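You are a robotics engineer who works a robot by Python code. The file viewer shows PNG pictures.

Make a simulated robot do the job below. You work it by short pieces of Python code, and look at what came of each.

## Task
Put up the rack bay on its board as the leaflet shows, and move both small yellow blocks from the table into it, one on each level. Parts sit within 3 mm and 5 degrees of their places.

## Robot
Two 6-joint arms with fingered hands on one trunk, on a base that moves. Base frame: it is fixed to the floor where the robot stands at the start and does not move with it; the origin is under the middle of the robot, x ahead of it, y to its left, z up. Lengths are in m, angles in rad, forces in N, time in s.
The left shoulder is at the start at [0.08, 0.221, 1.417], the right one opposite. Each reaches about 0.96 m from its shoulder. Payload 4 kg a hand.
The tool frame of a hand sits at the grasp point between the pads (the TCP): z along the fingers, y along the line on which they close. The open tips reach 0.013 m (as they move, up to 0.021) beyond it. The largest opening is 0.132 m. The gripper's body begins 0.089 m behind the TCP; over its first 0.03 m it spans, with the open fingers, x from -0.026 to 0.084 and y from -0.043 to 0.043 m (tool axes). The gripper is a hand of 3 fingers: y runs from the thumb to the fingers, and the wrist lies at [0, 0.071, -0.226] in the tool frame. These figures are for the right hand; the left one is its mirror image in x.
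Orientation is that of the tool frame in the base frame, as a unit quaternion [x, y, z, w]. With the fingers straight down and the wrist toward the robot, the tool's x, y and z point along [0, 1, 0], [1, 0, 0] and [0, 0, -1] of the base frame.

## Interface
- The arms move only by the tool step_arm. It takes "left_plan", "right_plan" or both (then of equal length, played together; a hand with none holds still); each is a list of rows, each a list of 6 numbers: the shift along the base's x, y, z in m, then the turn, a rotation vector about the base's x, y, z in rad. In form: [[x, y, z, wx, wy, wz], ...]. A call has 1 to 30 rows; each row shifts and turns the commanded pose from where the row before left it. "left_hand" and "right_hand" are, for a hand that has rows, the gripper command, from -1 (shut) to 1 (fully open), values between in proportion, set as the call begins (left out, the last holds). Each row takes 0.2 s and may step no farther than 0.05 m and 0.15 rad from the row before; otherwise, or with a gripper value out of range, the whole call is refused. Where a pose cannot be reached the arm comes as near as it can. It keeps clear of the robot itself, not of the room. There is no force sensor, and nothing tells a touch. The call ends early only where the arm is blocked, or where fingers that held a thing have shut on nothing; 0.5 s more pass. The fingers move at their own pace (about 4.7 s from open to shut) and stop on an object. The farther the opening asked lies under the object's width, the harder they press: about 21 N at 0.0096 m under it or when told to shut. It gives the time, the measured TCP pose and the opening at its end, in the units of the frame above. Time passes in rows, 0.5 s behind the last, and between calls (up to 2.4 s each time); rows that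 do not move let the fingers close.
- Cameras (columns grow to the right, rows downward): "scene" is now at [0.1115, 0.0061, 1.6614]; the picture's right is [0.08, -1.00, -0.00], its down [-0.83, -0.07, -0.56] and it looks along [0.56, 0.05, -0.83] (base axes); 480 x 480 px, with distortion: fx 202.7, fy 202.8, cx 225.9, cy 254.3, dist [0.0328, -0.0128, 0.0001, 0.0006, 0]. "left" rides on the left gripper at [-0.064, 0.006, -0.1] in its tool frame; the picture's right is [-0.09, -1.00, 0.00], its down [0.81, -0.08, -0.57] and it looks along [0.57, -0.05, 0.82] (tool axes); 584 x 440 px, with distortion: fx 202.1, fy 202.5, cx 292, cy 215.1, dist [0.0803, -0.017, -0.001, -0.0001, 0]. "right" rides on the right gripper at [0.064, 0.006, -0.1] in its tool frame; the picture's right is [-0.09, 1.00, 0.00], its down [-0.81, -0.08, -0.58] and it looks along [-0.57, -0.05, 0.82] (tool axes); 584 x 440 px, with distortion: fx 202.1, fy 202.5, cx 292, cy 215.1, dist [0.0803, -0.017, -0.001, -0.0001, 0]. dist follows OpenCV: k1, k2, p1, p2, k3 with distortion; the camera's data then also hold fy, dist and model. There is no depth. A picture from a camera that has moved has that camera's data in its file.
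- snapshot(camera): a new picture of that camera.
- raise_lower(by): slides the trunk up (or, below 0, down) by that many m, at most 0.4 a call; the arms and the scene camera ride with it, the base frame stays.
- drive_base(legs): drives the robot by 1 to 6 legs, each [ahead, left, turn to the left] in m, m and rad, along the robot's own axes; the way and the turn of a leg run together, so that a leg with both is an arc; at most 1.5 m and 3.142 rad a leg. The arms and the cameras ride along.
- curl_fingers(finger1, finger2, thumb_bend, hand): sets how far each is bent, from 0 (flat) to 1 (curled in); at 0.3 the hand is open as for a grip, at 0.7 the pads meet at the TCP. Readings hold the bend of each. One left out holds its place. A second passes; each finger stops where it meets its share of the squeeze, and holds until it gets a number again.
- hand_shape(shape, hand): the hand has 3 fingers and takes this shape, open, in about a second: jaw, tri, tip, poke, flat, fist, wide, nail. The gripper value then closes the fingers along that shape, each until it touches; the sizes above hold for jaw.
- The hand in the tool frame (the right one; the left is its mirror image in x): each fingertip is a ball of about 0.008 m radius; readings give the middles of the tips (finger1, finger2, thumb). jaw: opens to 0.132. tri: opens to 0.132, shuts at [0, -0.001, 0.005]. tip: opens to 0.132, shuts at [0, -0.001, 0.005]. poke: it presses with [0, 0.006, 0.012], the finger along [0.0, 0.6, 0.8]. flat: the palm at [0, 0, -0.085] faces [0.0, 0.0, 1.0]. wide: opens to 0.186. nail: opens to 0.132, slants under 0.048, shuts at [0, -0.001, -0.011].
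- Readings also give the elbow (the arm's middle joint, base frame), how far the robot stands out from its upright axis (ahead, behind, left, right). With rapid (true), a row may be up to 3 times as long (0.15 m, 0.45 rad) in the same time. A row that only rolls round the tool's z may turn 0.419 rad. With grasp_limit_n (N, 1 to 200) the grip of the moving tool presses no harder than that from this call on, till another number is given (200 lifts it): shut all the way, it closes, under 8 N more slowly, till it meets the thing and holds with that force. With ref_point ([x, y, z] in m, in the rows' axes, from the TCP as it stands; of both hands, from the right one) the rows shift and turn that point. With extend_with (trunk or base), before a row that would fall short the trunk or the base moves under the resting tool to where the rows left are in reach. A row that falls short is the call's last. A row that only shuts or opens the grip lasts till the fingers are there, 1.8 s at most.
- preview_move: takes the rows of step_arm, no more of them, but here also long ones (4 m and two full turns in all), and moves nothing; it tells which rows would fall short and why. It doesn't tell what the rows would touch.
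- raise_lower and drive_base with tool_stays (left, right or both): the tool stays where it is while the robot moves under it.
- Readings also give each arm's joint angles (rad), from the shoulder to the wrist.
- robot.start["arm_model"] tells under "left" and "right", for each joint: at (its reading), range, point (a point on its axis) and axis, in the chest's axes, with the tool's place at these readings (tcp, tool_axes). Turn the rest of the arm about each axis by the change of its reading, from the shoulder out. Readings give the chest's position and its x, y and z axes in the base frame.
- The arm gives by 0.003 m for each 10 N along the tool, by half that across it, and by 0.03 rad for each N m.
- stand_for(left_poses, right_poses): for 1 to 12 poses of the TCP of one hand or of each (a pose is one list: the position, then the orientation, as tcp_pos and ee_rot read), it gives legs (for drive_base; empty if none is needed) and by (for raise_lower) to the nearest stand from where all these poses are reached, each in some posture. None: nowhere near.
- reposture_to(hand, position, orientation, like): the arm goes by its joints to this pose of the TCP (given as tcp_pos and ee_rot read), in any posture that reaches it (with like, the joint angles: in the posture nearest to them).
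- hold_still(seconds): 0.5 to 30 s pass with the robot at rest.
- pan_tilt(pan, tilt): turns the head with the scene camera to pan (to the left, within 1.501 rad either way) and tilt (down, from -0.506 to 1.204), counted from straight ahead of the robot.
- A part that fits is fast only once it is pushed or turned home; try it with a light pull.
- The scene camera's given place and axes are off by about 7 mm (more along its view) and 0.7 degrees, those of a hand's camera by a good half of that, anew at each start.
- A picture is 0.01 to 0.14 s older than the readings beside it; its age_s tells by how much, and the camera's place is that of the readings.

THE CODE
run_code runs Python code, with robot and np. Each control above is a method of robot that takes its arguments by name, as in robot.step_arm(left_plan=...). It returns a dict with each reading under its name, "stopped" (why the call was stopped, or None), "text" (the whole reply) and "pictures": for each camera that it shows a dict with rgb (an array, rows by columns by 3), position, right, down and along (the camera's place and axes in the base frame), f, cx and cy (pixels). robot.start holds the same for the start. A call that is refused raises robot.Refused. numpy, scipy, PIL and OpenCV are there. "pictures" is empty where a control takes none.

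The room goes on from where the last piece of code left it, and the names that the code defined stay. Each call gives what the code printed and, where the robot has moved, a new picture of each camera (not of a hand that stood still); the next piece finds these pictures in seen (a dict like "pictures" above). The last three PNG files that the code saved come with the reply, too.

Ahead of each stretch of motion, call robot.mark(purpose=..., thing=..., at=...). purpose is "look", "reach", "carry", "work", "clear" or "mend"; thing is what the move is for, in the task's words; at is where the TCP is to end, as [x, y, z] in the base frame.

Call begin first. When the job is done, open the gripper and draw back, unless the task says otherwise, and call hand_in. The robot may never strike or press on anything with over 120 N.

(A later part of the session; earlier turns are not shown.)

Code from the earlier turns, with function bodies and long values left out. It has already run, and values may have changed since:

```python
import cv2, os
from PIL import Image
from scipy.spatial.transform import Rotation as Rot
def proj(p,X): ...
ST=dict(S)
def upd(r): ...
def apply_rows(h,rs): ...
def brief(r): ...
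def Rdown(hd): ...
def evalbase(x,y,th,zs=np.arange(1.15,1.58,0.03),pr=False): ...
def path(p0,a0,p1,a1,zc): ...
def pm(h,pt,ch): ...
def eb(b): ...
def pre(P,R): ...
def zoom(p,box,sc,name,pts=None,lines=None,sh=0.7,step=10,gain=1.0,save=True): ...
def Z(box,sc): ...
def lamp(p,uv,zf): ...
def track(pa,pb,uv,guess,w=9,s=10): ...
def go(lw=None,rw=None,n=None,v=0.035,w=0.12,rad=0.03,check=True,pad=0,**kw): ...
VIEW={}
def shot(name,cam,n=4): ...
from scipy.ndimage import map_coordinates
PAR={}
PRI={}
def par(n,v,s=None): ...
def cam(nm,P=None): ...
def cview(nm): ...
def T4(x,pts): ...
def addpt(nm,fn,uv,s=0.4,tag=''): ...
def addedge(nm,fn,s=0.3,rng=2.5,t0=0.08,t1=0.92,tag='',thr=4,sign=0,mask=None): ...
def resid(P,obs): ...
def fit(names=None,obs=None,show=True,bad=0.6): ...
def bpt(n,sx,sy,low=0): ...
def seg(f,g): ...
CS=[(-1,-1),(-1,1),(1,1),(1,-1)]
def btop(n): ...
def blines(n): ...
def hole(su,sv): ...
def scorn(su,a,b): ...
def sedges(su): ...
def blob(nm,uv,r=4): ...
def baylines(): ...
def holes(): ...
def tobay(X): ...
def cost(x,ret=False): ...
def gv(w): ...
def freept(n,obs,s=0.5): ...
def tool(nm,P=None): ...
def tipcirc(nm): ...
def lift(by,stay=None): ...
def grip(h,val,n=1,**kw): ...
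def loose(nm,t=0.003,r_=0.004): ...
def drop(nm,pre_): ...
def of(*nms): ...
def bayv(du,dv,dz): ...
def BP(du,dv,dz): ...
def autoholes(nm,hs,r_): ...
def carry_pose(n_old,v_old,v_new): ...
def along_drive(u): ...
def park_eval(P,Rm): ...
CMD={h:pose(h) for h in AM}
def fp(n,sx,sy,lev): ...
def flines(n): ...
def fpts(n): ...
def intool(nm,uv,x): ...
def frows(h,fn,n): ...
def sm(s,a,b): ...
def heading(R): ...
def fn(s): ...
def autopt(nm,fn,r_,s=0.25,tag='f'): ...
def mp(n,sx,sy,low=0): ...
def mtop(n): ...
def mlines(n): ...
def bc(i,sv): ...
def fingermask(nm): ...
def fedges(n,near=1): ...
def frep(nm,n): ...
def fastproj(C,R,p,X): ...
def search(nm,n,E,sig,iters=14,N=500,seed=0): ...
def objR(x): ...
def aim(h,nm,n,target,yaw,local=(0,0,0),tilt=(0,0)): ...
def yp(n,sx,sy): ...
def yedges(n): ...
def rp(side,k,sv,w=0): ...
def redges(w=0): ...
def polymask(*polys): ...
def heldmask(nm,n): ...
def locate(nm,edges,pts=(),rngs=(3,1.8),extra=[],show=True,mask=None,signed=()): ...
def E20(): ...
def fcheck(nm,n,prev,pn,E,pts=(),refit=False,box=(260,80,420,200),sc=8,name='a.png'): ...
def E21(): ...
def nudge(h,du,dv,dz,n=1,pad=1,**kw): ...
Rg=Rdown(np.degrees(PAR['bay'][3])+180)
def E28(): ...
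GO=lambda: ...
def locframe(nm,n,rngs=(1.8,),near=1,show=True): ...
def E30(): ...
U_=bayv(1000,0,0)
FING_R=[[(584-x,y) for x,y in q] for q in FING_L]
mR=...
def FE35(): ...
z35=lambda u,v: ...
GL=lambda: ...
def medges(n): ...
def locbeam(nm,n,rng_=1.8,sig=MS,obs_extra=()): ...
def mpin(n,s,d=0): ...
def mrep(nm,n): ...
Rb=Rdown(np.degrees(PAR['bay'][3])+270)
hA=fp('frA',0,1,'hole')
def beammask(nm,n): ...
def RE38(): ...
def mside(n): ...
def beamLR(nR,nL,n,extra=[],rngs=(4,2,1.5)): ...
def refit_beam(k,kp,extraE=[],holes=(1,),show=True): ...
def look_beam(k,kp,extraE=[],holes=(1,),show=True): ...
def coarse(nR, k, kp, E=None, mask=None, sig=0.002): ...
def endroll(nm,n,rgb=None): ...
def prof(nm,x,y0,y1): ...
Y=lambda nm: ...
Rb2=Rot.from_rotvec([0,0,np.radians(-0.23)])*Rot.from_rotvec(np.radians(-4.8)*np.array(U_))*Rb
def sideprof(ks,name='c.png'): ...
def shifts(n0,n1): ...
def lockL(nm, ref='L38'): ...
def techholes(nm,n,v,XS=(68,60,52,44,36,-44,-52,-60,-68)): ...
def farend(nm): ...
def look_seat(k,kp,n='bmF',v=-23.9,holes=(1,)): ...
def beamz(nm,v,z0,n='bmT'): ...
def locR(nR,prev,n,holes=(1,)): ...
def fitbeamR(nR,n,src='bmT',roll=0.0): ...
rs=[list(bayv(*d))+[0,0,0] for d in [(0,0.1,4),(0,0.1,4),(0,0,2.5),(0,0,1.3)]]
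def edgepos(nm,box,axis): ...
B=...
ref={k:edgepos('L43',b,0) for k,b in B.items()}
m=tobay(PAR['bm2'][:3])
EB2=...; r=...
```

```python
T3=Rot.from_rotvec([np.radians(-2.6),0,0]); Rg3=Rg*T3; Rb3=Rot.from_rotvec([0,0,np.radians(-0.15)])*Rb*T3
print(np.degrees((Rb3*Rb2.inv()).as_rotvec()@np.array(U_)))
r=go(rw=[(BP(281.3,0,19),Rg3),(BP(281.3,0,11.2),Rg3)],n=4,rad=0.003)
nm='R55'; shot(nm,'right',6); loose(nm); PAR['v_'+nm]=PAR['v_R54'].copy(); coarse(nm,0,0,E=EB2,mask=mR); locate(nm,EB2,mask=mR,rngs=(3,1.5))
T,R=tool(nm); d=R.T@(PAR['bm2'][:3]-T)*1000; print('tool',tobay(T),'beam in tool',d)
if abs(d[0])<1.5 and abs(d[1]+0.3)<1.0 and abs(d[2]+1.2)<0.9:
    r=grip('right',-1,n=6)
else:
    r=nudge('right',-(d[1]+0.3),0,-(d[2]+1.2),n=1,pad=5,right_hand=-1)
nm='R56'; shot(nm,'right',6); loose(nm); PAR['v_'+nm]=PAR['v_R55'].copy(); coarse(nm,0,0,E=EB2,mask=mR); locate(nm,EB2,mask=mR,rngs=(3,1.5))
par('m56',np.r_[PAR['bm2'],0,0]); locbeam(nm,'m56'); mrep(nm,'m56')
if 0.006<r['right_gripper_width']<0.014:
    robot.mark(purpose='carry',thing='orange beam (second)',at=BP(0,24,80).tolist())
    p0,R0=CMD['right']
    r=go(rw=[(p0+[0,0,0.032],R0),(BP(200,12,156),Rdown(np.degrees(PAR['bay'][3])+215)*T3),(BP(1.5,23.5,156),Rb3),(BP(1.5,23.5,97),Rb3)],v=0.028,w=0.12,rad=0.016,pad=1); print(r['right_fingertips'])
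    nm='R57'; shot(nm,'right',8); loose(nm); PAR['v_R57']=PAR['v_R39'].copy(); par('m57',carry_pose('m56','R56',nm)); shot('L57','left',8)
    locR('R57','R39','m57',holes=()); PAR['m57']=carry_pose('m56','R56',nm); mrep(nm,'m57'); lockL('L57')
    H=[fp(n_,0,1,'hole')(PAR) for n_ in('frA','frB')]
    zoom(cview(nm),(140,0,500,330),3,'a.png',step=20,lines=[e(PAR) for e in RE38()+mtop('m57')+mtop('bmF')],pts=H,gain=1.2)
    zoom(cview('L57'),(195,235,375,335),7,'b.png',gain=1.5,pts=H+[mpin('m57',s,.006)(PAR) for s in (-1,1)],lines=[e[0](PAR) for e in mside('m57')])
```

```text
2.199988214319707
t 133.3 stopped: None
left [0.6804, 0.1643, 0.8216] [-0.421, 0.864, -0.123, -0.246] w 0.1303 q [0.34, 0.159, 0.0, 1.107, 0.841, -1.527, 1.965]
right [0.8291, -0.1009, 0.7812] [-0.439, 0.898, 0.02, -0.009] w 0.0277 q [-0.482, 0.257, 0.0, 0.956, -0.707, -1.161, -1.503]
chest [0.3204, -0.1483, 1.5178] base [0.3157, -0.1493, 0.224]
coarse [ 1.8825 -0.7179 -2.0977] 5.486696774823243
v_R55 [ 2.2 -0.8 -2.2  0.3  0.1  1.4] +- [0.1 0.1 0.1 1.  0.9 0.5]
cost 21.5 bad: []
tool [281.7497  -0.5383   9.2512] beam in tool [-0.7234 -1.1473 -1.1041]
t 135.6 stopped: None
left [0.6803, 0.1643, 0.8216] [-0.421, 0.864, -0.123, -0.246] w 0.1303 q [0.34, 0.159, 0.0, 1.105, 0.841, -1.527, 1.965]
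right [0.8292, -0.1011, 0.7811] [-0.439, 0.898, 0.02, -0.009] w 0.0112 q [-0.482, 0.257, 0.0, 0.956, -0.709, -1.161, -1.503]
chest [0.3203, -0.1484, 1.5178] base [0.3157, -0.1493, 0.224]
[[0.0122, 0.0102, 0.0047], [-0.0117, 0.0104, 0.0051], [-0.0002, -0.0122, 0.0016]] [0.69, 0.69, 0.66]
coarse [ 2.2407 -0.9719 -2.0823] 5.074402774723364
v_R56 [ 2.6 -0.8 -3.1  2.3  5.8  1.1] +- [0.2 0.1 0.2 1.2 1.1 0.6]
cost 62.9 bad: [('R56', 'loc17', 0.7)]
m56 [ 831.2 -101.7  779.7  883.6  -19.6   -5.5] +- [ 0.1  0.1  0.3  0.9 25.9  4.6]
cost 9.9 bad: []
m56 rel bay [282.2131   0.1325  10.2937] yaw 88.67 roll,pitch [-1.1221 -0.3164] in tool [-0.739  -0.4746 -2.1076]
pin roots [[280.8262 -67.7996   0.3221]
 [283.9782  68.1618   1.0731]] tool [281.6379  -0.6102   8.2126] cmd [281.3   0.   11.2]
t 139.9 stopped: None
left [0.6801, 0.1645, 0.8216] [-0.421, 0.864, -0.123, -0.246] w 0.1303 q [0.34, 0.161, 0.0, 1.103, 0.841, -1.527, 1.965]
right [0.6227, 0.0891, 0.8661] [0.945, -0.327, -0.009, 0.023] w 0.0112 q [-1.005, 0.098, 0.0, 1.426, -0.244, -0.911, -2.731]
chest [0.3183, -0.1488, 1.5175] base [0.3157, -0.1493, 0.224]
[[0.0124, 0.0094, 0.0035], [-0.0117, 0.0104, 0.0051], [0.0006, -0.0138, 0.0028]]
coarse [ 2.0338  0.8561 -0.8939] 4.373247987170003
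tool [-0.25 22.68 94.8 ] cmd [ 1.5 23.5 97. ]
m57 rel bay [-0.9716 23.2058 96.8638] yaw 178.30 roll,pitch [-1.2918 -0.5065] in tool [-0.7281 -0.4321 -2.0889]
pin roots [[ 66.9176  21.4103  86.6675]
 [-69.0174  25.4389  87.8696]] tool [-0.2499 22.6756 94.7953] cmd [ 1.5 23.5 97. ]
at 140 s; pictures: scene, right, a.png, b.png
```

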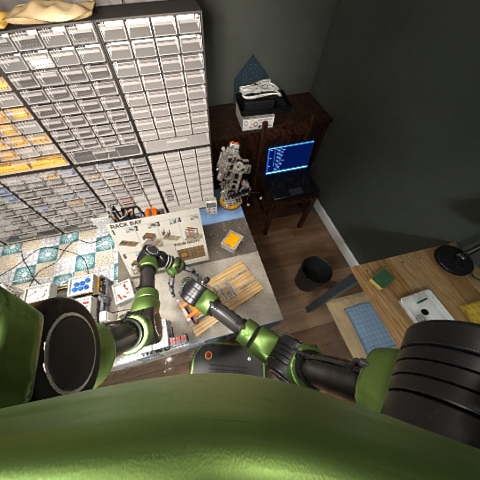

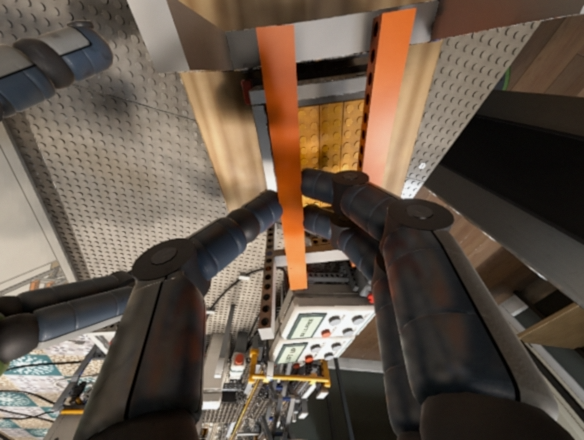

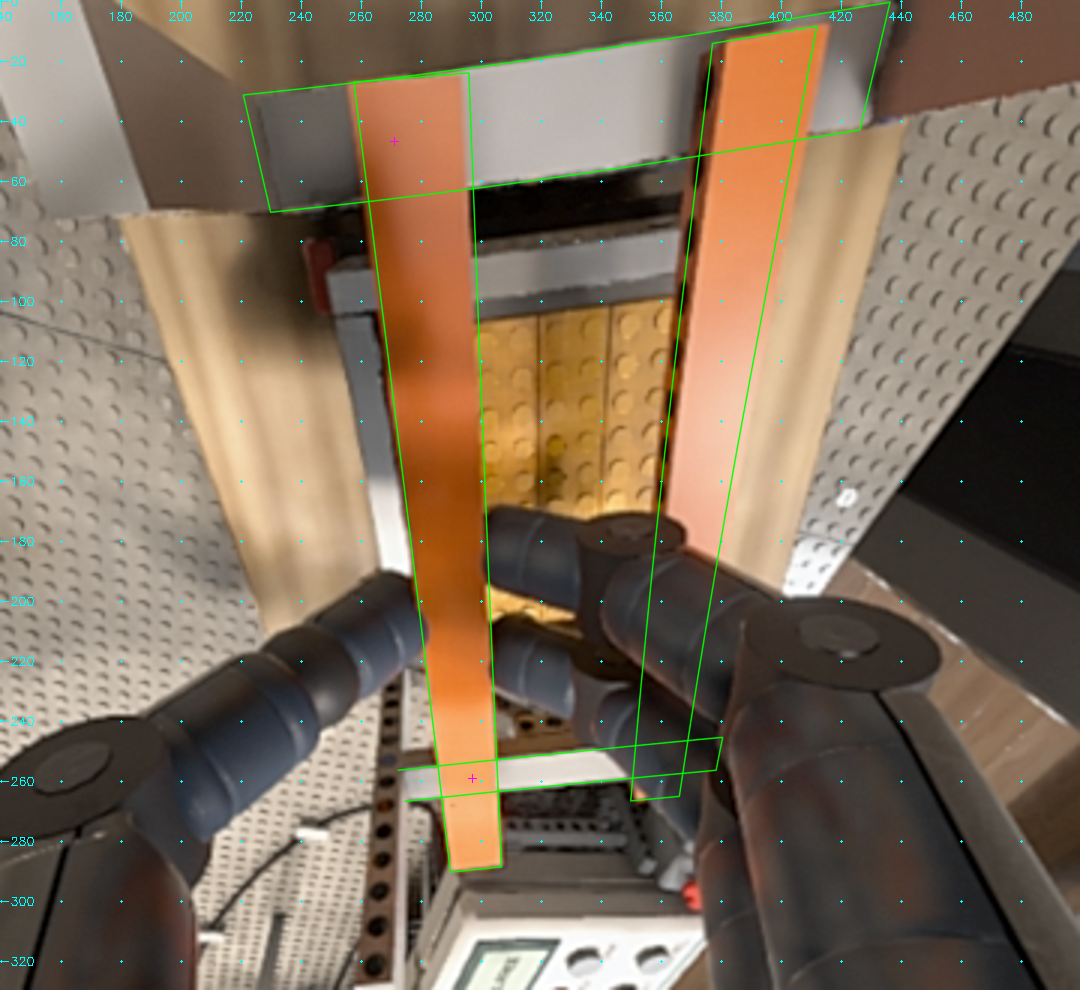

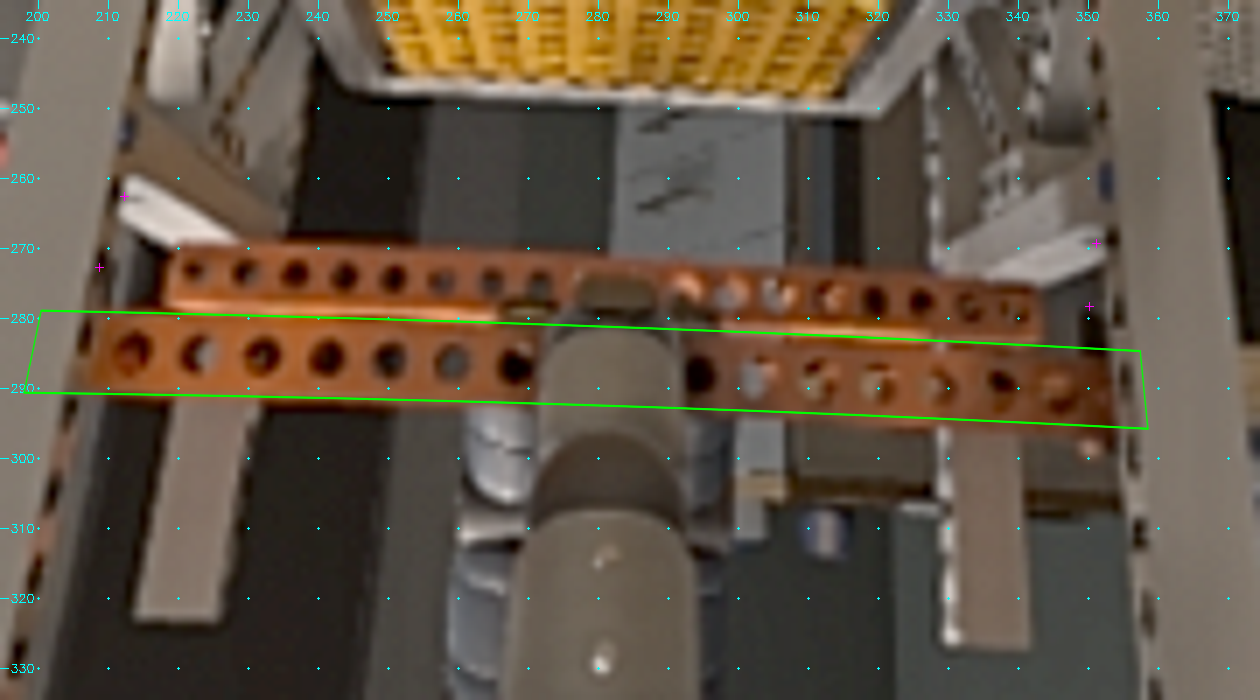

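```python
fitbeamR('R52','bmF2',src='bmF')
def RE57():
    E=[]
    for n_ in ('frA','frB'): E+=[seg(fp(n_,s,1,'rung'),fp(n_,s,-1,'rung')) for s in (-1,1)]
    E+=[seg(fp('frB',-1,s,'rung'),fp('frB',1,s,'rung')) for s in (-1,1)]
    E+=[seg(fp('frB',-1,1,'topi'),fp('frB',1,1,'topi')),seg(fp('frB',-1,1,'top'),fp('frB',1,1,'top'))]
    E+=[seg(fp('frA',1,1,'top'),fp('frA',1,1,'bot')),seg(fp('frA',1,1,'topi'),fp('frA',1,1,'rung'))]
    return E
def hull(nm,n): return cv2.convexHull(np.float32(proj(cview(nm),np.array([mp(n,*c,l)(PAR) for c in CS for l in (0,1)]))))[:,0]
B2=[(254,22),(297,18),(310,293),(287,294)]
def locR2(nm,prev=None,sig=0.0015):
    loose(nm)
    if prev: PAR['v_'+nm]=PAR['v_'+prev].copy()
    m1=polymask(*FING_R,B2); E1=[mtop('bmF2')[i] for i in (0,1,3)]
    coarse(nm,0,0,E=RE57()+E1+E1+btop('blkA'),mask=m1,sig=sig)
    for rg_ in (2.5,1.8):
        drop(nm,'loc'); m2=polymask(*FING_R,B2,hull(nm,'bmF2'))
        for i,e in enumerate(RE57()+btop('blkA')+yedges('blkA')): addedge(nm,e,tag='loc%d'%i,rng=rg_,t0=.1,t1=.9,mask=m2)
        for i,e in enumerate(mtop('bmF2')): addedge(nm,e,tag='locm%d'%i,rng=min(rg_,2),t0=.1,t1=.9,mask=m1)
        fit(names=['v_'+nm],obs=[o for o in of(nm) if o[5].startswith('loc')],show=rg_==1.8)
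    print('tool',np.round(tobay(tool(nm)[0]),2),'cmd',tobay(CMD['right'][0]))
def holes2(nL,n):
    p=cview(nL); g=VIEW[nL]['rgb'].astype(float)[...,0]; drop(nL,'fr')
    for x in (60,44,36,28,20,-44,-52,-60):
        fn=(lambda x:lambda P:T4(P[n],[[x/1000,-.0064,-.0049]])[0])(x); q=proj(p,fn(PAR))[0]; q0=q.copy(); s_=1.3
        for _ in range(4):
            Y_,X_=np.mgrid[int(q[1])-6:int(q[1])+8,int(q[0])-6:int(q[0])+8]; d=np.hypot(X_-q[0],Y_-q[1])/s_; gg=g[Y_,X_]; bg=np.median(gg[(d>2.7)&(d<3.6)]); w=np.clip(bg-gg-0.25*(bg-gg[d<3].min()),0,None)*(d<3)+1e-9; q=np.array([(X_*w).sum(),(Y_*w).sum()])/w.sum()
        if np.linalg.norm(q-q0)<2.5: addpt(nL,fn,q,0.5,'frh%d'%x)
def fitbeam2(nR,nL,n,roll=0.0):
    for rg_ in (3,2,1.5):
        drop(nR,'fr'); holes2(nL,n)
        g=VIEW[nR]['rgb'].astype(np.float32)
        for i,(e,a,b_) in enumerate(medges(n)): addedge(nR,e,tag='fr%d'%i,rng=rg_ if i>1 else 1.5,t0=a,t1=b_)
        x=PAR[n].copy(); x[4]=roll; PRI[n]=(x,np.array([.003,.003,.003,.05,.002,.02])); fit(names=[n],obs=[o for o in of(nR,nL) if o[5].startswith('fr')],show=rg_==1.5)
    mrep(nR,n); print('tips',tobay([mpin(n,s,.006)(PAR) for s in (-1,1)]))
def show2(nR,nL,n):
    H=[fp(n_,0,1,'hole')(PAR) for n_ in('frA','frB')]
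    zoom(cview(nR),(120,0,480,330),3,'a.png',step=20,lines=[e(PAR) for e in RE57()+mtop(n)+mtop('bmF2')],pts=H,gain=1.2)
    zoom(cview(nL),(195,245,375,315),7,'b.png',gain=1.6,pts=H+[mpin(n,s,.006)(PAR) for s in (-1,1)],lines=[e[0](PAR) for e in mside(n)])
    zoom(cview(nL),(195,245,375,315),7,'c.png',gain=1.8)
locR2('R57',sig=0.002); PAR['m57']=carry_pose('m56','R56','R57'); fitbeam2('R57','L57','m57'); endroll('R57','m57'); endroll('R56','m56'); show2('R57','L57','m57')
print(Y('L57')[276:297,230:262:2])
```

```text
bmF2 [ 594.2   53.6  851.2 2481.    -0.1   -2.5] +- [0.  0.  0.1 0.8 2.  1.5]
cost 23.3 bad: []
bmF2 rel bay [ -0.1751 -23.6089  81.8468] yaw 180.19 roll,pitch [-0.0061 -0.146 ] in tool [ 0.0285  2.3222 -4.4848]
pin roots [[ 67.7999 -23.377   72.0756]
 [-68.1989 -23.8388  72.422 ]] tool [ -0.2056 -21.6799  77.1794] cmd [ 1.5 23.5 97. ]
tips [[ 67.7846 -23.3764  66.0756]
 [-68.2142 -23.8383  66.422 ]]
coarse [ 2.5196  1.5432 -2.1795] 4.829571393665445
v_R57 [ 2.3  1.2 -2.   3.9 -2.9 -0.8] +- [0.2 0.1 0.1 1.1 1.6 0.7]
cost 109.7 bad: [('R57', 'loc2', 0.6), ('R57', 'loc4', 0.8), ('R57', 'loc5', 0.9), ('R57', 'loc11', 0.8), ('R57', 'locm3', 0.7)]
tool [-0.42 24.05 94.64] cmd [ 1.5 23.5 97. ]
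m57 [ 623.3   92.4  866.6 2455.1   -0.3    1.3] +- [0.1 0.  0.1 0.9 2.  2.7]
cost 55.8 bad: [('L57', 'frh36', 0.6), ('L57', 'frh-44', 1.0), ('R57', 'fr6', 0.7)]
m57 rel bay [-1.1223 24.8903 97.2093] yaw 178.71 roll,pitch [-0.0177  0.0736] in tool [-0.711  -0.7296 -2.6006]
pin roots [[ 66.8728  23.3596  87.6986]
 [-69.0925  26.4265  87.5239]] tool [-0.4156 24.0484 94.6417] cmd [ 1.5 23.5 97. ]
tips [[ 66.8805  23.3612  81.6986]
 [-69.0848  26.4282  81.5239]]
R57 slope -0.1204 [-0.179  -0.0843  0.0091] roll -2.3 [-0.27 -0.13 -0.04 -0.01  0.16  0.22  0.22  0.28 -0.07 -0.02  0.   -0.12 -0.15 -0.08]
R56 slope -0.0238 [-0.0627 -0.0817 -0.1007] roll -18.3 [ 0.7   0.28  0.09  0.67  0.08  0.04  0.32  0.04  0.06 -0.54 -0.48 -0.44 -0.44 -0.27 -0.36 -0.34 -0.09 -0.04 -0.1   0.11 -0.16  0.1  -0.55 -0.99 -0.53 -0.72  0.15 -0.49  1.07  2.04  2.48 -0.28 -0.09
 -0.44  0.84 -1.72]
[[ 64  65  64  49  54  63  52  30  60  60  31  40  62  47  36  56]
 [ 74  68  65  61  61  63  61  53  59  61  54  55  58  55  47  55]
 [ 98  96  95  92  90  92  87  77  77  76  68  68  67  68  66  63]
 [102 111 123 117 115 120 117 107 111 109 103 108 109 118 119 108]
 [ 78  83  89  85  82  83  76  61  56  56  66  72  90 110 124 123]
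 [ 78  76  79  79  78  78  77  70  66  65  65  60  63  69  69  73]
 [ 79  68  79  82  82  80  76  74  72  71  68  65  62  63  61  60]
 [ 70  35  56  81  81  65  45  71  71  70  57  61  64  66  63  60]
 [ 43  15  32  80  80  37  15  59  70  59  24  40  66  65  44  40]
 [ 29  22  21  77  77  23   8  49  70  39  10  31  65  64  28  35]
 [ 41  31  25  77  71  17   8  45  67  34  12  30  64  60  29  36]
 [ 49  29  44  78  71  19  10  53  66  41  12  35  63  62  33  35]
 [ 66  43  72  76  73  42  31  66  67  50  22  45  64  62  34  36]
 [ 81  79  78  74  72  70  64  67  67  65  49  61  63  63  48  48]
 [ 83  82  77  75  73  73  69  68  68  68  64  64  63  63  63  62]
 [ 80  70  67  70  67  71  67  67  67  67  65  65  64  65  66  64]
 [ 75  42  30  31  28  29  28  37  36  41  47  58  57  59  61  60]
 [ 79  33  10  10  10   9   8  13  12  15  21  39  41  43  44  47]
 [ 80  26  11  11  11  11  11  11  11  10  15  35  37  38  38  42]
 [ 61  17  12  13  12  12  12  11  12  11  18  37  37  39  39  41]
 [ 43  14  12  12  12  12  12  12  12  12  19  37  37  39  39  40]]
at 140 s; pictures: a.png, b.png, c.png
```

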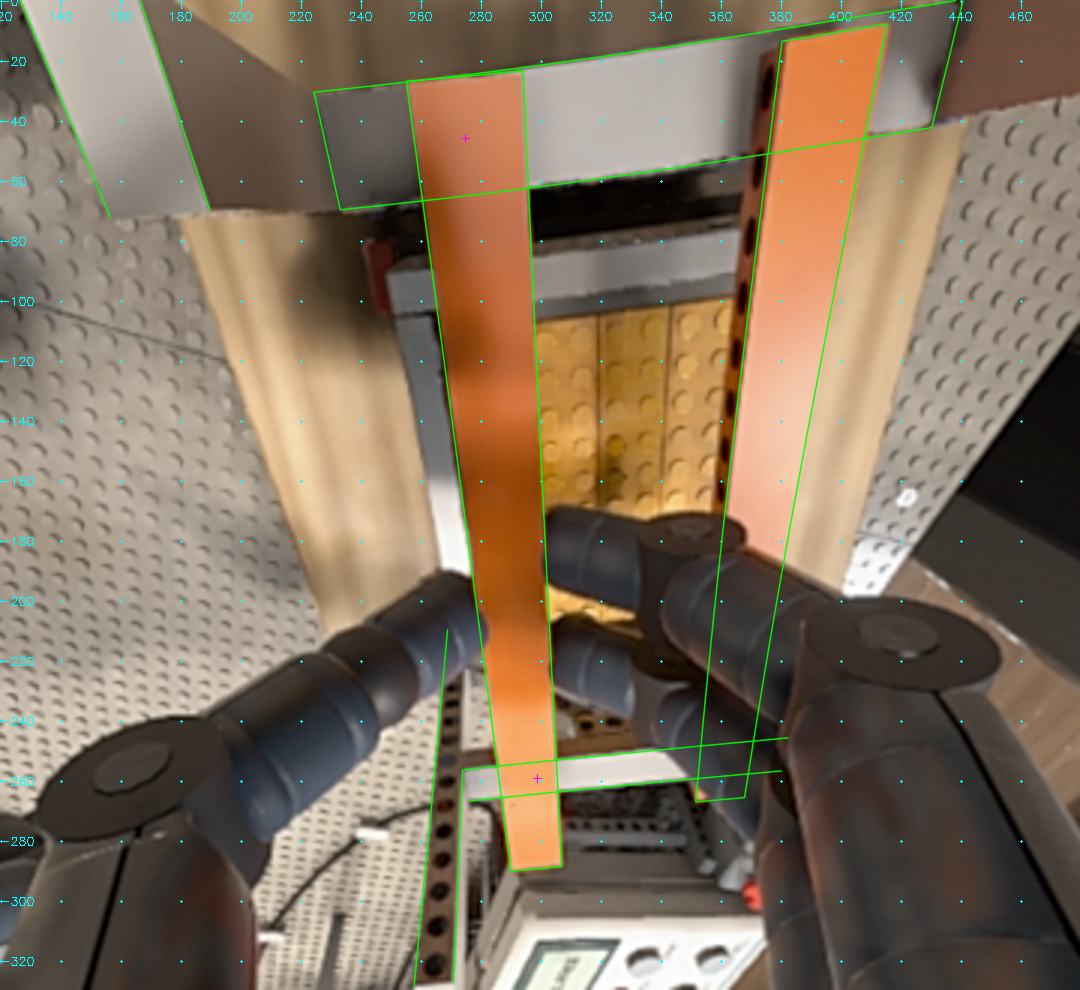

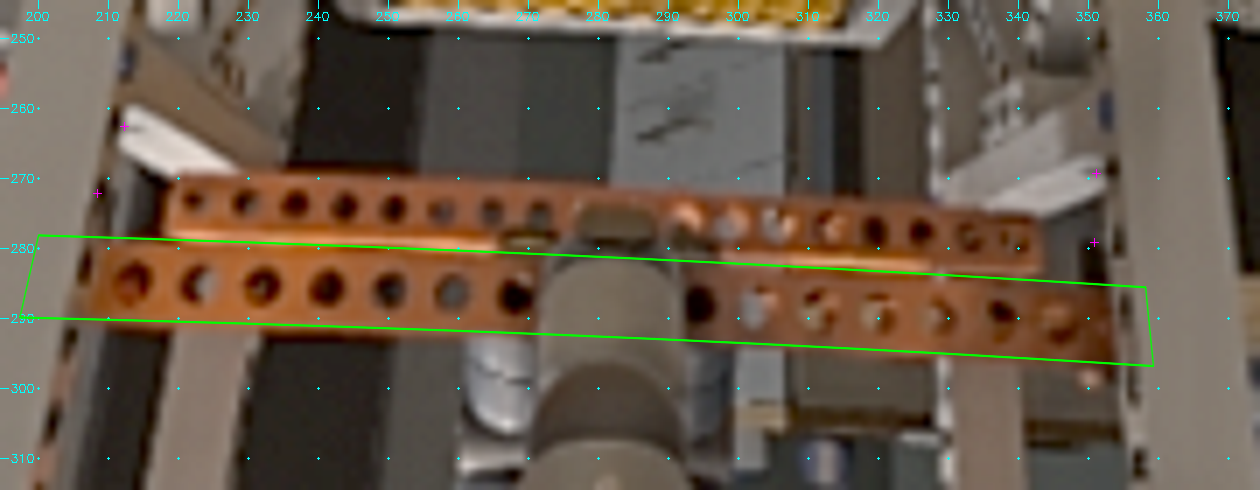

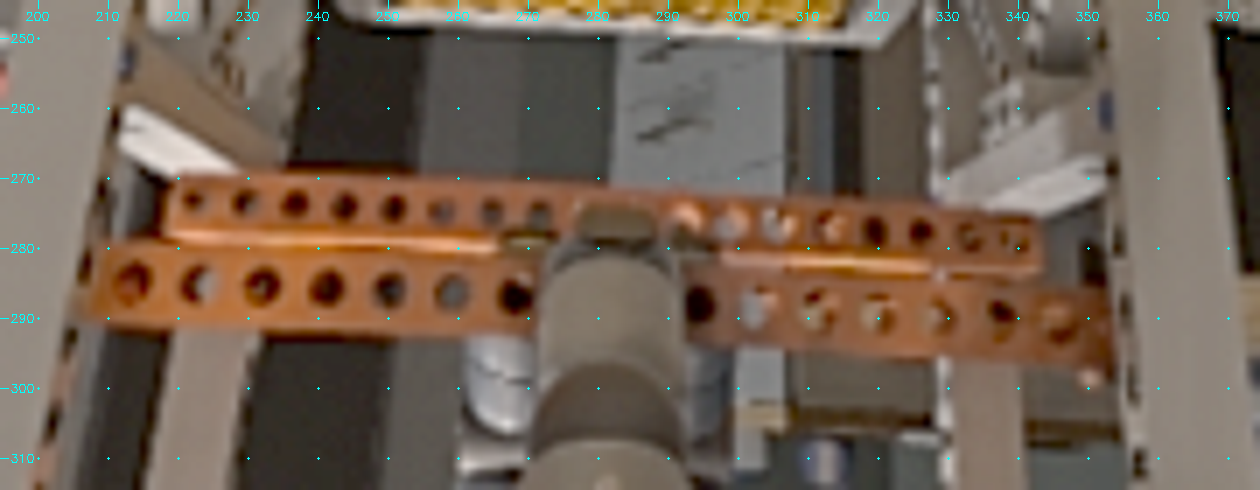

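```python
PAR['m57'][4]=np.radians(-3.0)
Pt,Rt=aim('right','R57','m57',BP(-0.18,24.3,89.8),PAR['bay'][3]+np.radians(180.15)); print(tobay(Pt))
go(rw=[(Pt+[0,0,0.003],Rt),(Pt,Rt)],n=4,pad=1,rad=0.001)
def topface(nL,n,xs=np.arange(34,52)):
    p=cview(nL); a=(VIEW[nL]['rgb']/255.)@[.299,.587,.114]; zz=np.arange(-3,4.1,0.5)
    pr=np.mean([map_coordinates(a,proj(p,T4(PAR[n],np.c_[0*zz+x,0*zz-6.4,zz]/1000))[:,::-1].T,order=3) for x in xs],0); print(n,'top profile',np.round(pr*255).astype(int))
def look2(k,kp,roll=0.0):
    nR,nL,n='R%d'%k,'L%d'%k,'m%d'%k
    shot(nR,'right',8); shot(nL,'left',8); locR2(nR,'R%d'%kp); lockL(nL); par(n,carry_pose('m%d'%kp,'R%d'%kp,nR)); fitbeam2(nR,nL,n,roll); endroll(nR,n); topface(nL,n); show2(nR,nL,n); shifts('L54',nL)
look2(58,57); topface('L54','bmF2'); topface('L57','m57')
```

```text
[ 2.4603 22.7944 89.6365]
t 141.2 stopped: None
left [0.6802, 0.1644, 0.8216] [-0.421, 0.864, -0.123, -0.246] w 0.1303 q [0.34, 0.161, 0.0, 1.103, 0.841, -1.527, 1.965]
right [0.6233, 0.0903, 0.8584] [0.948, -0.315, -0.017, 0.044] w 0.0112 q [-0.99, 0.126, 0.0, 1.377, -0.194, -0.923, -2.789]
chest [0.3184, -0.1488, 1.5175] base [0.3157, -0.1493, 0.224]
coarse [ 1.7766  0.6322 -2.1764] 4.719454927206309
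v_R58 [ 1.2  0.5 -1.7  0.3 -5.8 -0.7] +- [0.2 0.1 0.1 1.  1.4 0.6]
cost 133.0 bad: [('R58', 'loc5', 1.1), ('R58', 'loc11', 0.6), ('R58', 'locm1', 1.0), ('R58', 'locm3', 1.1)]
tool [ 0.79 23.83 87.01] cmd [ 2.4603 22.7944 89.6365]
m58 [ 624.1   91.6  858.7 2480.2   -0.1    0.5] +- [0.  0.  0.1 0.8 2.  2.3]
cost 27.8 bad: [('L58', 'frh-52', 0.8)]
m58 rel bay [-0.0048 24.7544 89.3209] yaw 180.15 roll,pitch [-0.0038  0.0307] in tool [-0.779  -0.7346 -2.3867]
pin roots [[ 68.0001  24.9323  79.7592]
 [-67.9994  24.5778  79.6863]] tool [ 0.7907 23.8259 87.0084] cmd [ 2.4603 22.7944 89.6365]
tips [[ 68.0033  24.9327  73.7592]
 [-67.9962  24.5782  73.6863]]
R58 slope -0.1307 [-0.2229 -0.1269 -0.0332] roll -0.2 [-0.08  0.02  0.08  0.09 -0.02 -0.04 -0.12 -0.08  0.02  0.11  0.12  0.01 -0.09 -0.03]
m58 top profile [ 63  72  73  69  67  74 101 133 132 101  65  42  34  36  37]
L54 L58 {'block': [-0.08, -0.08], 'sockA': [0.19, 0.08], 'sockB': [-0.01, -1.33], 'topAn': [0.2, -0.01], 'topBn': [0.49, 0.28], 'topAf': [-0.18, 0.07], 'topBf': [-0.24, -0.09], 'rungA': [0.41, 0.47], 'rungB': [-5.47, 3.22]}
bmF2 top profile [ 62  70  76  81  88 101 118 120  97  61  32  14   8   9  11]
m57 top profile [59 67 74 77 78 76 66 52 43 42 43 42 41 41 40]
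at 141 s; pictures: scene, right, a.png, b.png, c.png
```

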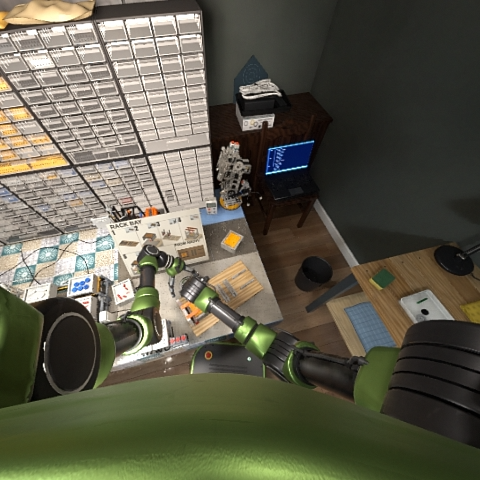

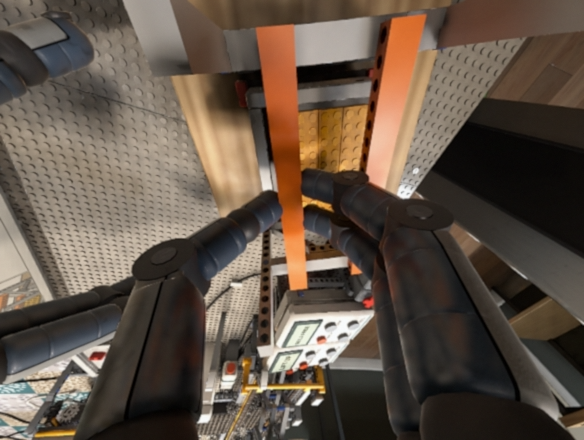

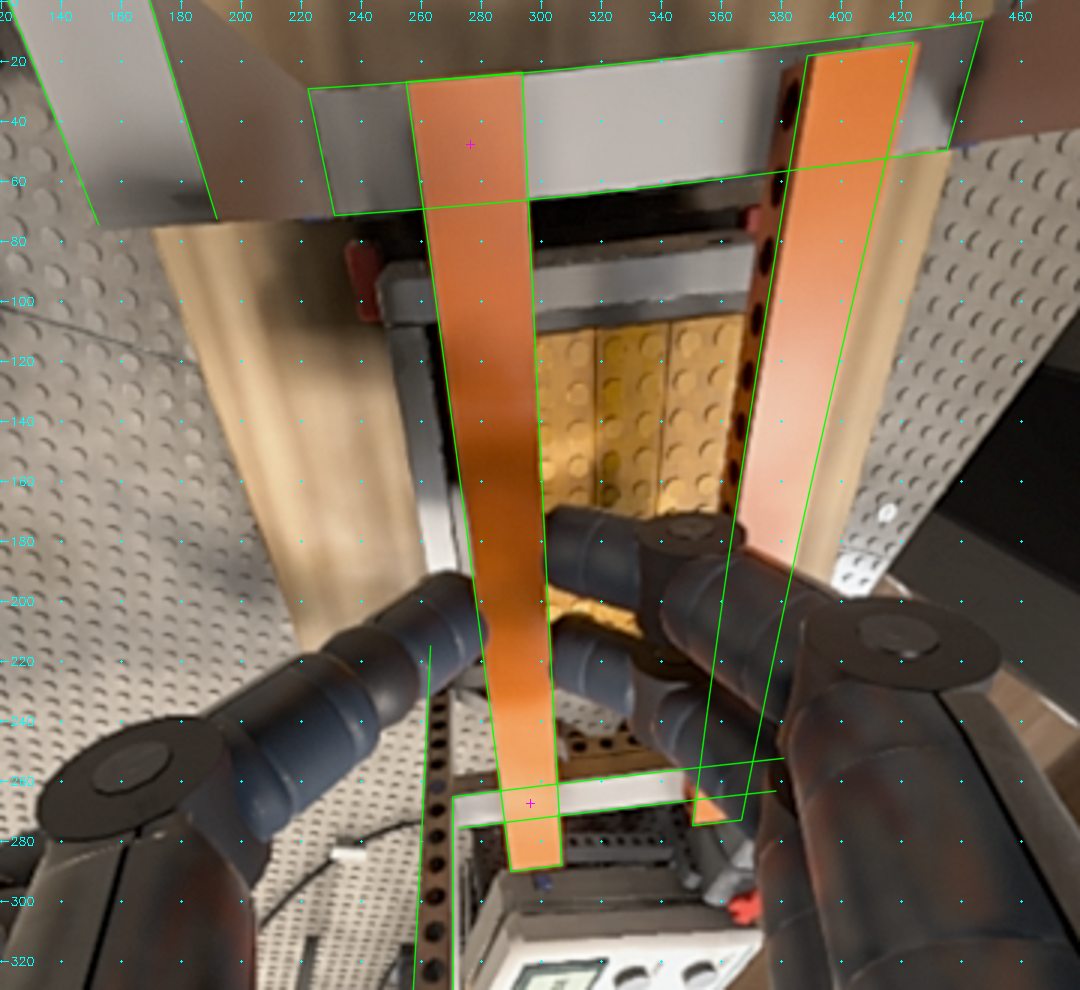

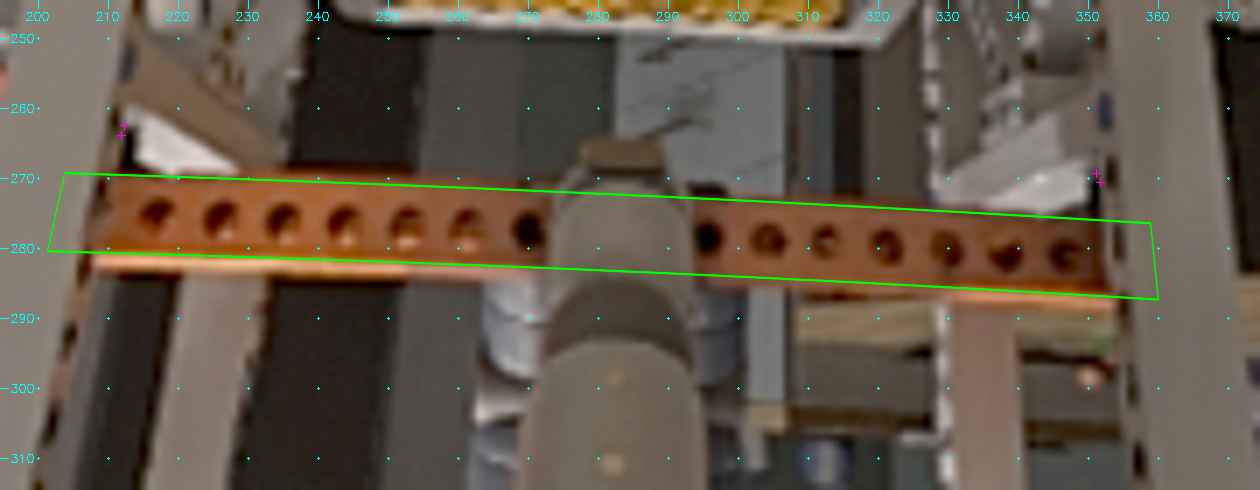

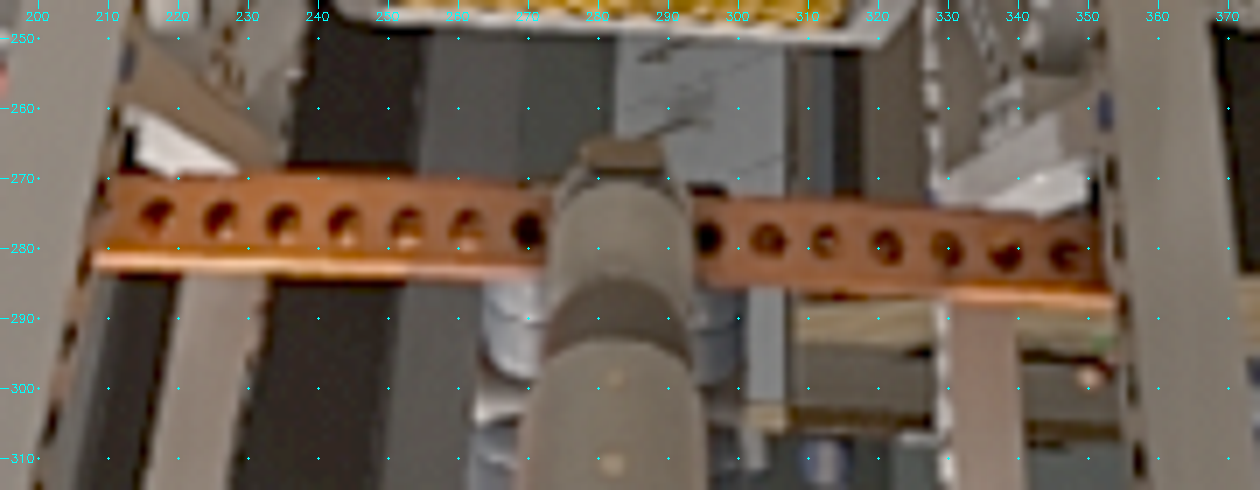

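```python
p0,R0=CMD['right']
rs=[list(bayv(*d))+[0,0,0] for d in [(-0.15,-0.6,-0.4),(0,0,-0.8),(0,0,-1.2),(0,0,-1.4)]]
r=upd(robot.step_arm(right_plan=rs)); apply_rows('right',rs); brief(r)
look2(59,58)
```

```text
t 142.9 stopped: None
left [0.6803, 0.1646, 0.8215] [-0.421, 0.864, -0.123, -0.246] w 0.1303 q [0.34, 0.161, 0.0, 1.103, 0.841, -1.527, 1.965]
right [0.6224, 0.0882, 0.8543] [0.948, -0.314, -0.018, 0.042] w 0.0113 q [-0.99, 0.124, 0.0, 1.367, -0.194, -0.909, -2.786]
chest [0.3185, -0.1486, 1.5175] base [0.3157, -0.1493, 0.224]
coarse [ 1.3621  1.1115 -1.2305] 4.660881152277468
v_R59 [ 1.1  1.2 -1.5  2.6 -2.8  4.9] +- [0.1 0.1 0.1 1.  1.4 0.6]
cost 145.4 bad: [('R59', 'loc4', 1.0), ('R59', 'loc11', 1.2), ('R59', 'loc12', 1.1), ('R59', 'loc16', 0.8)]
tool [ 0.85 23.18 82.56] cmd [ 2.3103 22.1944 85.8365]
m59 [ 624.3   90.9  854.8 2482.2   -0.1  -30.2] +- [0.  0.  0.1 0.9 2.  2.4]
cost 32.6 bad: []
m59 rel bay [ 0.5345 24.2841 85.4239] yaw 180.27 roll,pitch [-0.0079 -1.7284] in tool [-0.3001 -0.8575 -2.9455]
pin roots [[ 68.2134  24.5987  73.7792]
 [-67.7233  23.9695  77.8812]] tool [ 0.8479 23.1793 82.5634] cmd [ 2.3103 22.1944 85.8365]
tips [[ 68.0324  24.5987  67.782 ]
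 [-67.9043  23.9695  71.8839]]
R59 slope -0.0969 [-0.2197 -0.1234 -0.0294] roll 1.7 [-0.19 -0.09 -0.06  0.01  0.06  0.11  0.14  0.11  0.06  0.15  0.13 -0.07 -0.12 -0.12 -0.11]
m59 top profile [ 55  65  70  71  77  94 124 143 134 102  64  39  29  30  32]
L54 L59 {'block': [-0.05, 0.02], 'sockA': [0.39, 0.2], 'sockB': [0.28, -1.31], 'topAn': [0.68, 0.36], 'topBn': [4.45, 1.17], 'topAf': [0.87, -0.17], 'topBf': [-0.03, -0.23], 'rungA': [1.05, 0.34], 'rungB': [-6.74, 1.73]}
at 143 s; pictures: scene, right, a.png, b.png, c.png
```

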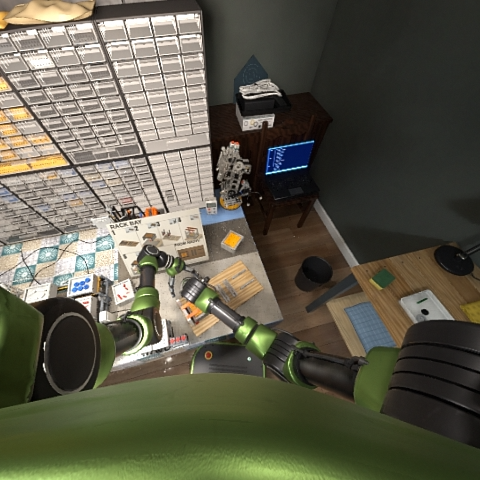

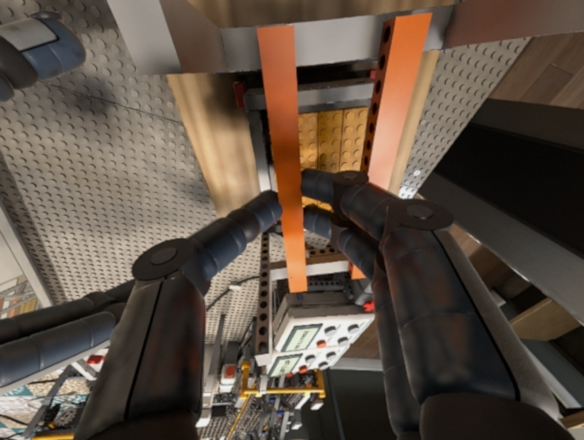

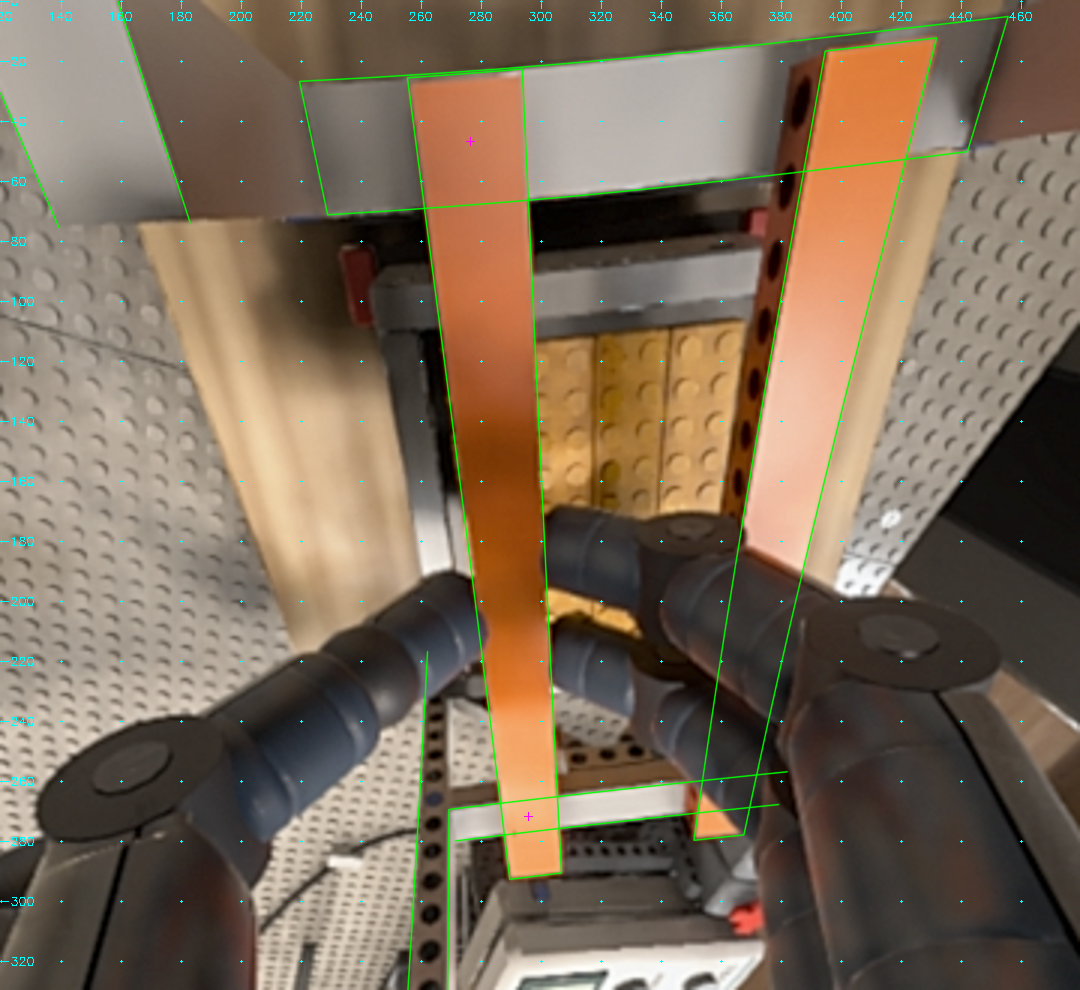

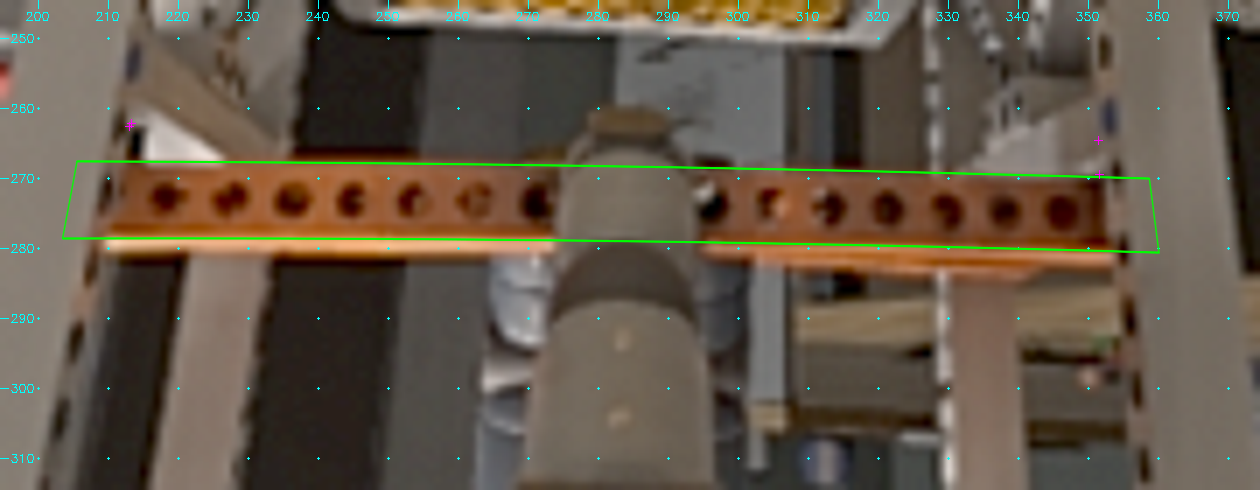

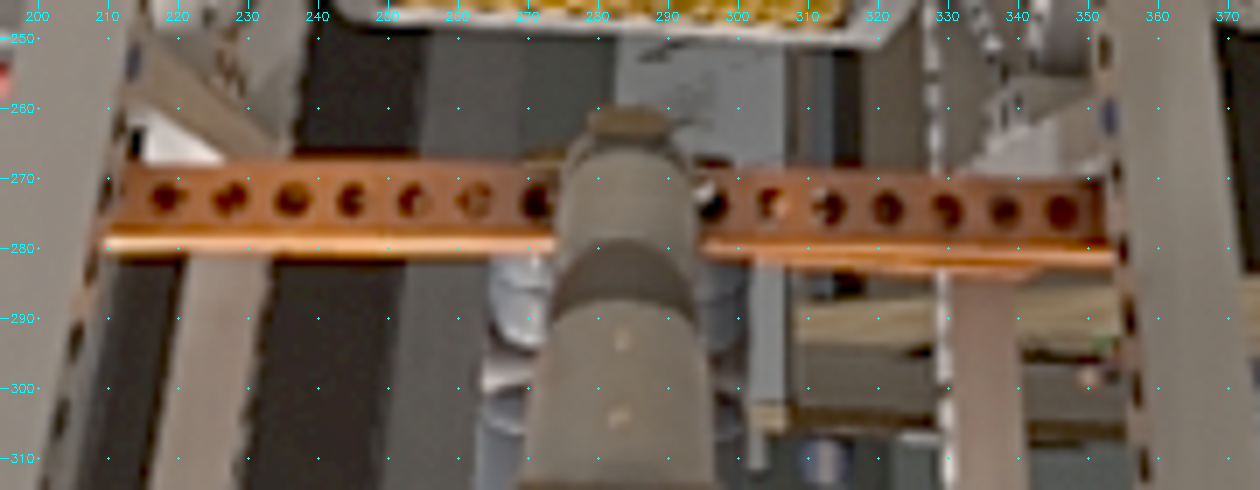

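```python
for nm in ('L57','L58','L59'): print(nm); print(Y(nm)[258:270,206:220])
ims=[cv2.resize((np.clip(VIEW[n_]['rgb'][245:285,198:232]/255*1.3,0,1)**.7*255).astype(np.uint8),None,fx=12,fy=12,interpolation=cv2.INTER_CUBIC) for n_ in('L57','L58','L59')]
Image.fromarray(np.hstack(ims)).save('a.png')
zoom(cview('R59'),(255,250,375,305),10,'b.png',lines=[e(PAR) for e in RE57()+mtop('m59')+mtop('bmF2')],pts=[hA(PAR),mpin('m59',1,.006)(PAR)]);
zoom(cview('R52'),(215,255,335,305),10,'c.png',lines=[e(PAR) for e in RE38()+mtop('bmF2')],pts=[hA(PAR)]);
```

```text
L57
[[ 90  89  89  88  80  63  55  54  53  54  57  57  58  59]
 [ 90  89  89  89  79  59  56  58  58  54  55  56  58  59]
 [ 89  89  89  89  72  39  58 101 108  83  63  57  55  58]
 [ 90  89  89  87  63  27  69 141 154 137 113  84  63  56]
 [ 90  89  89  83  48  21  70 138 153 157 160 139 110  77]
 [ 89  88  89  80  43  31  80 113 122 143 163 167 163 136]
 [ 89  89  89  74  42  50 117 157 160 162 167 173 177 177]
 [ 88  89  88  72  45  62 130 165 171 173 173 177 179 183]
 [ 88  89  87  67  52  58  97 140 167 179 183 179 179 181]
 [ 89  89  87  64  55  57  69  81 111 154 181 182 182 182]
 [ 89  89  84  59  54  59  64  60  52  75 124 155 177 185]
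 [ 90  90  78  53  49  62  65  61  39  24  48  77 117 155]]
L58
[[ 86  86  86  85  74  57  55  55  54  55  56  57  58  58]
 [ 87  86  86  85  71  53  55  60  58  56  57  57  57  56]
 [ 86  86  86  84  65  37  55  82  81  71  63  59  55  55]
 [ 87  86  86  82  53  26  58  97  97 102 100  82  62  54]
 [ 87  86  86  80  44  21  53  85  92 121 144 130 103  74]
 [ 86  86  86  78  44  26  38  35  59 119 152 155 150 128]
 [ 86  86  86  72  44  38  36  15  55 127 155 158 161 162]
 [ 86  86  84  66  48  49  31   7  51 126 160 163 163 168]
 [ 87  87  84  61  54  53  22   6  61 142 171 169 164 167]
 [ 87  87  82  58  53  50  17  10  65 138 170 172 169 169]
 [ 87  86  78  55  51  42  12   3  25  68 116 147 166 175]
 [ 87  86  72  48  44  32  15  13  16  22  46  76 118 152]]
L59
[[ 87  86  86  86  85  73  61  61  61  60  60  61  62  63]
 [ 87  87  86  86  85  72  61  65  68  67  61  60  61  64]
 [ 87  87  86  86  84  66  51  65  74  78  79  71  62  61]
 [ 87  87  87  87  81  52  38  67  81  87 103 106  85  67]
 [ 87  87  86  86  76  40  30  67  85  95 115 131 122 100]
 [ 86  86  86  86  72  34  23  40  35  56 116 144 147 139]
 [ 87  86  85  84  68  33  36  29   5  55 137 152 153 155]
 [ 86  86  86  83  67  47  51  25   2  65 152 157 155 156]
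 [ 86  85  85  80  67  62  57  21   7  75 160 162 158 157]
 [ 86  86  86  77  63  62  55  23  23  79 150 155 152 151]
 [ 86  86  85  75  60  59  53  38  37  53  87  96  97  97]
 [ 86  87  85  69  51  55  47  41  42  43  49  54  57  60]]
at 143 s; pictures: a.png, b.png, c.png
```

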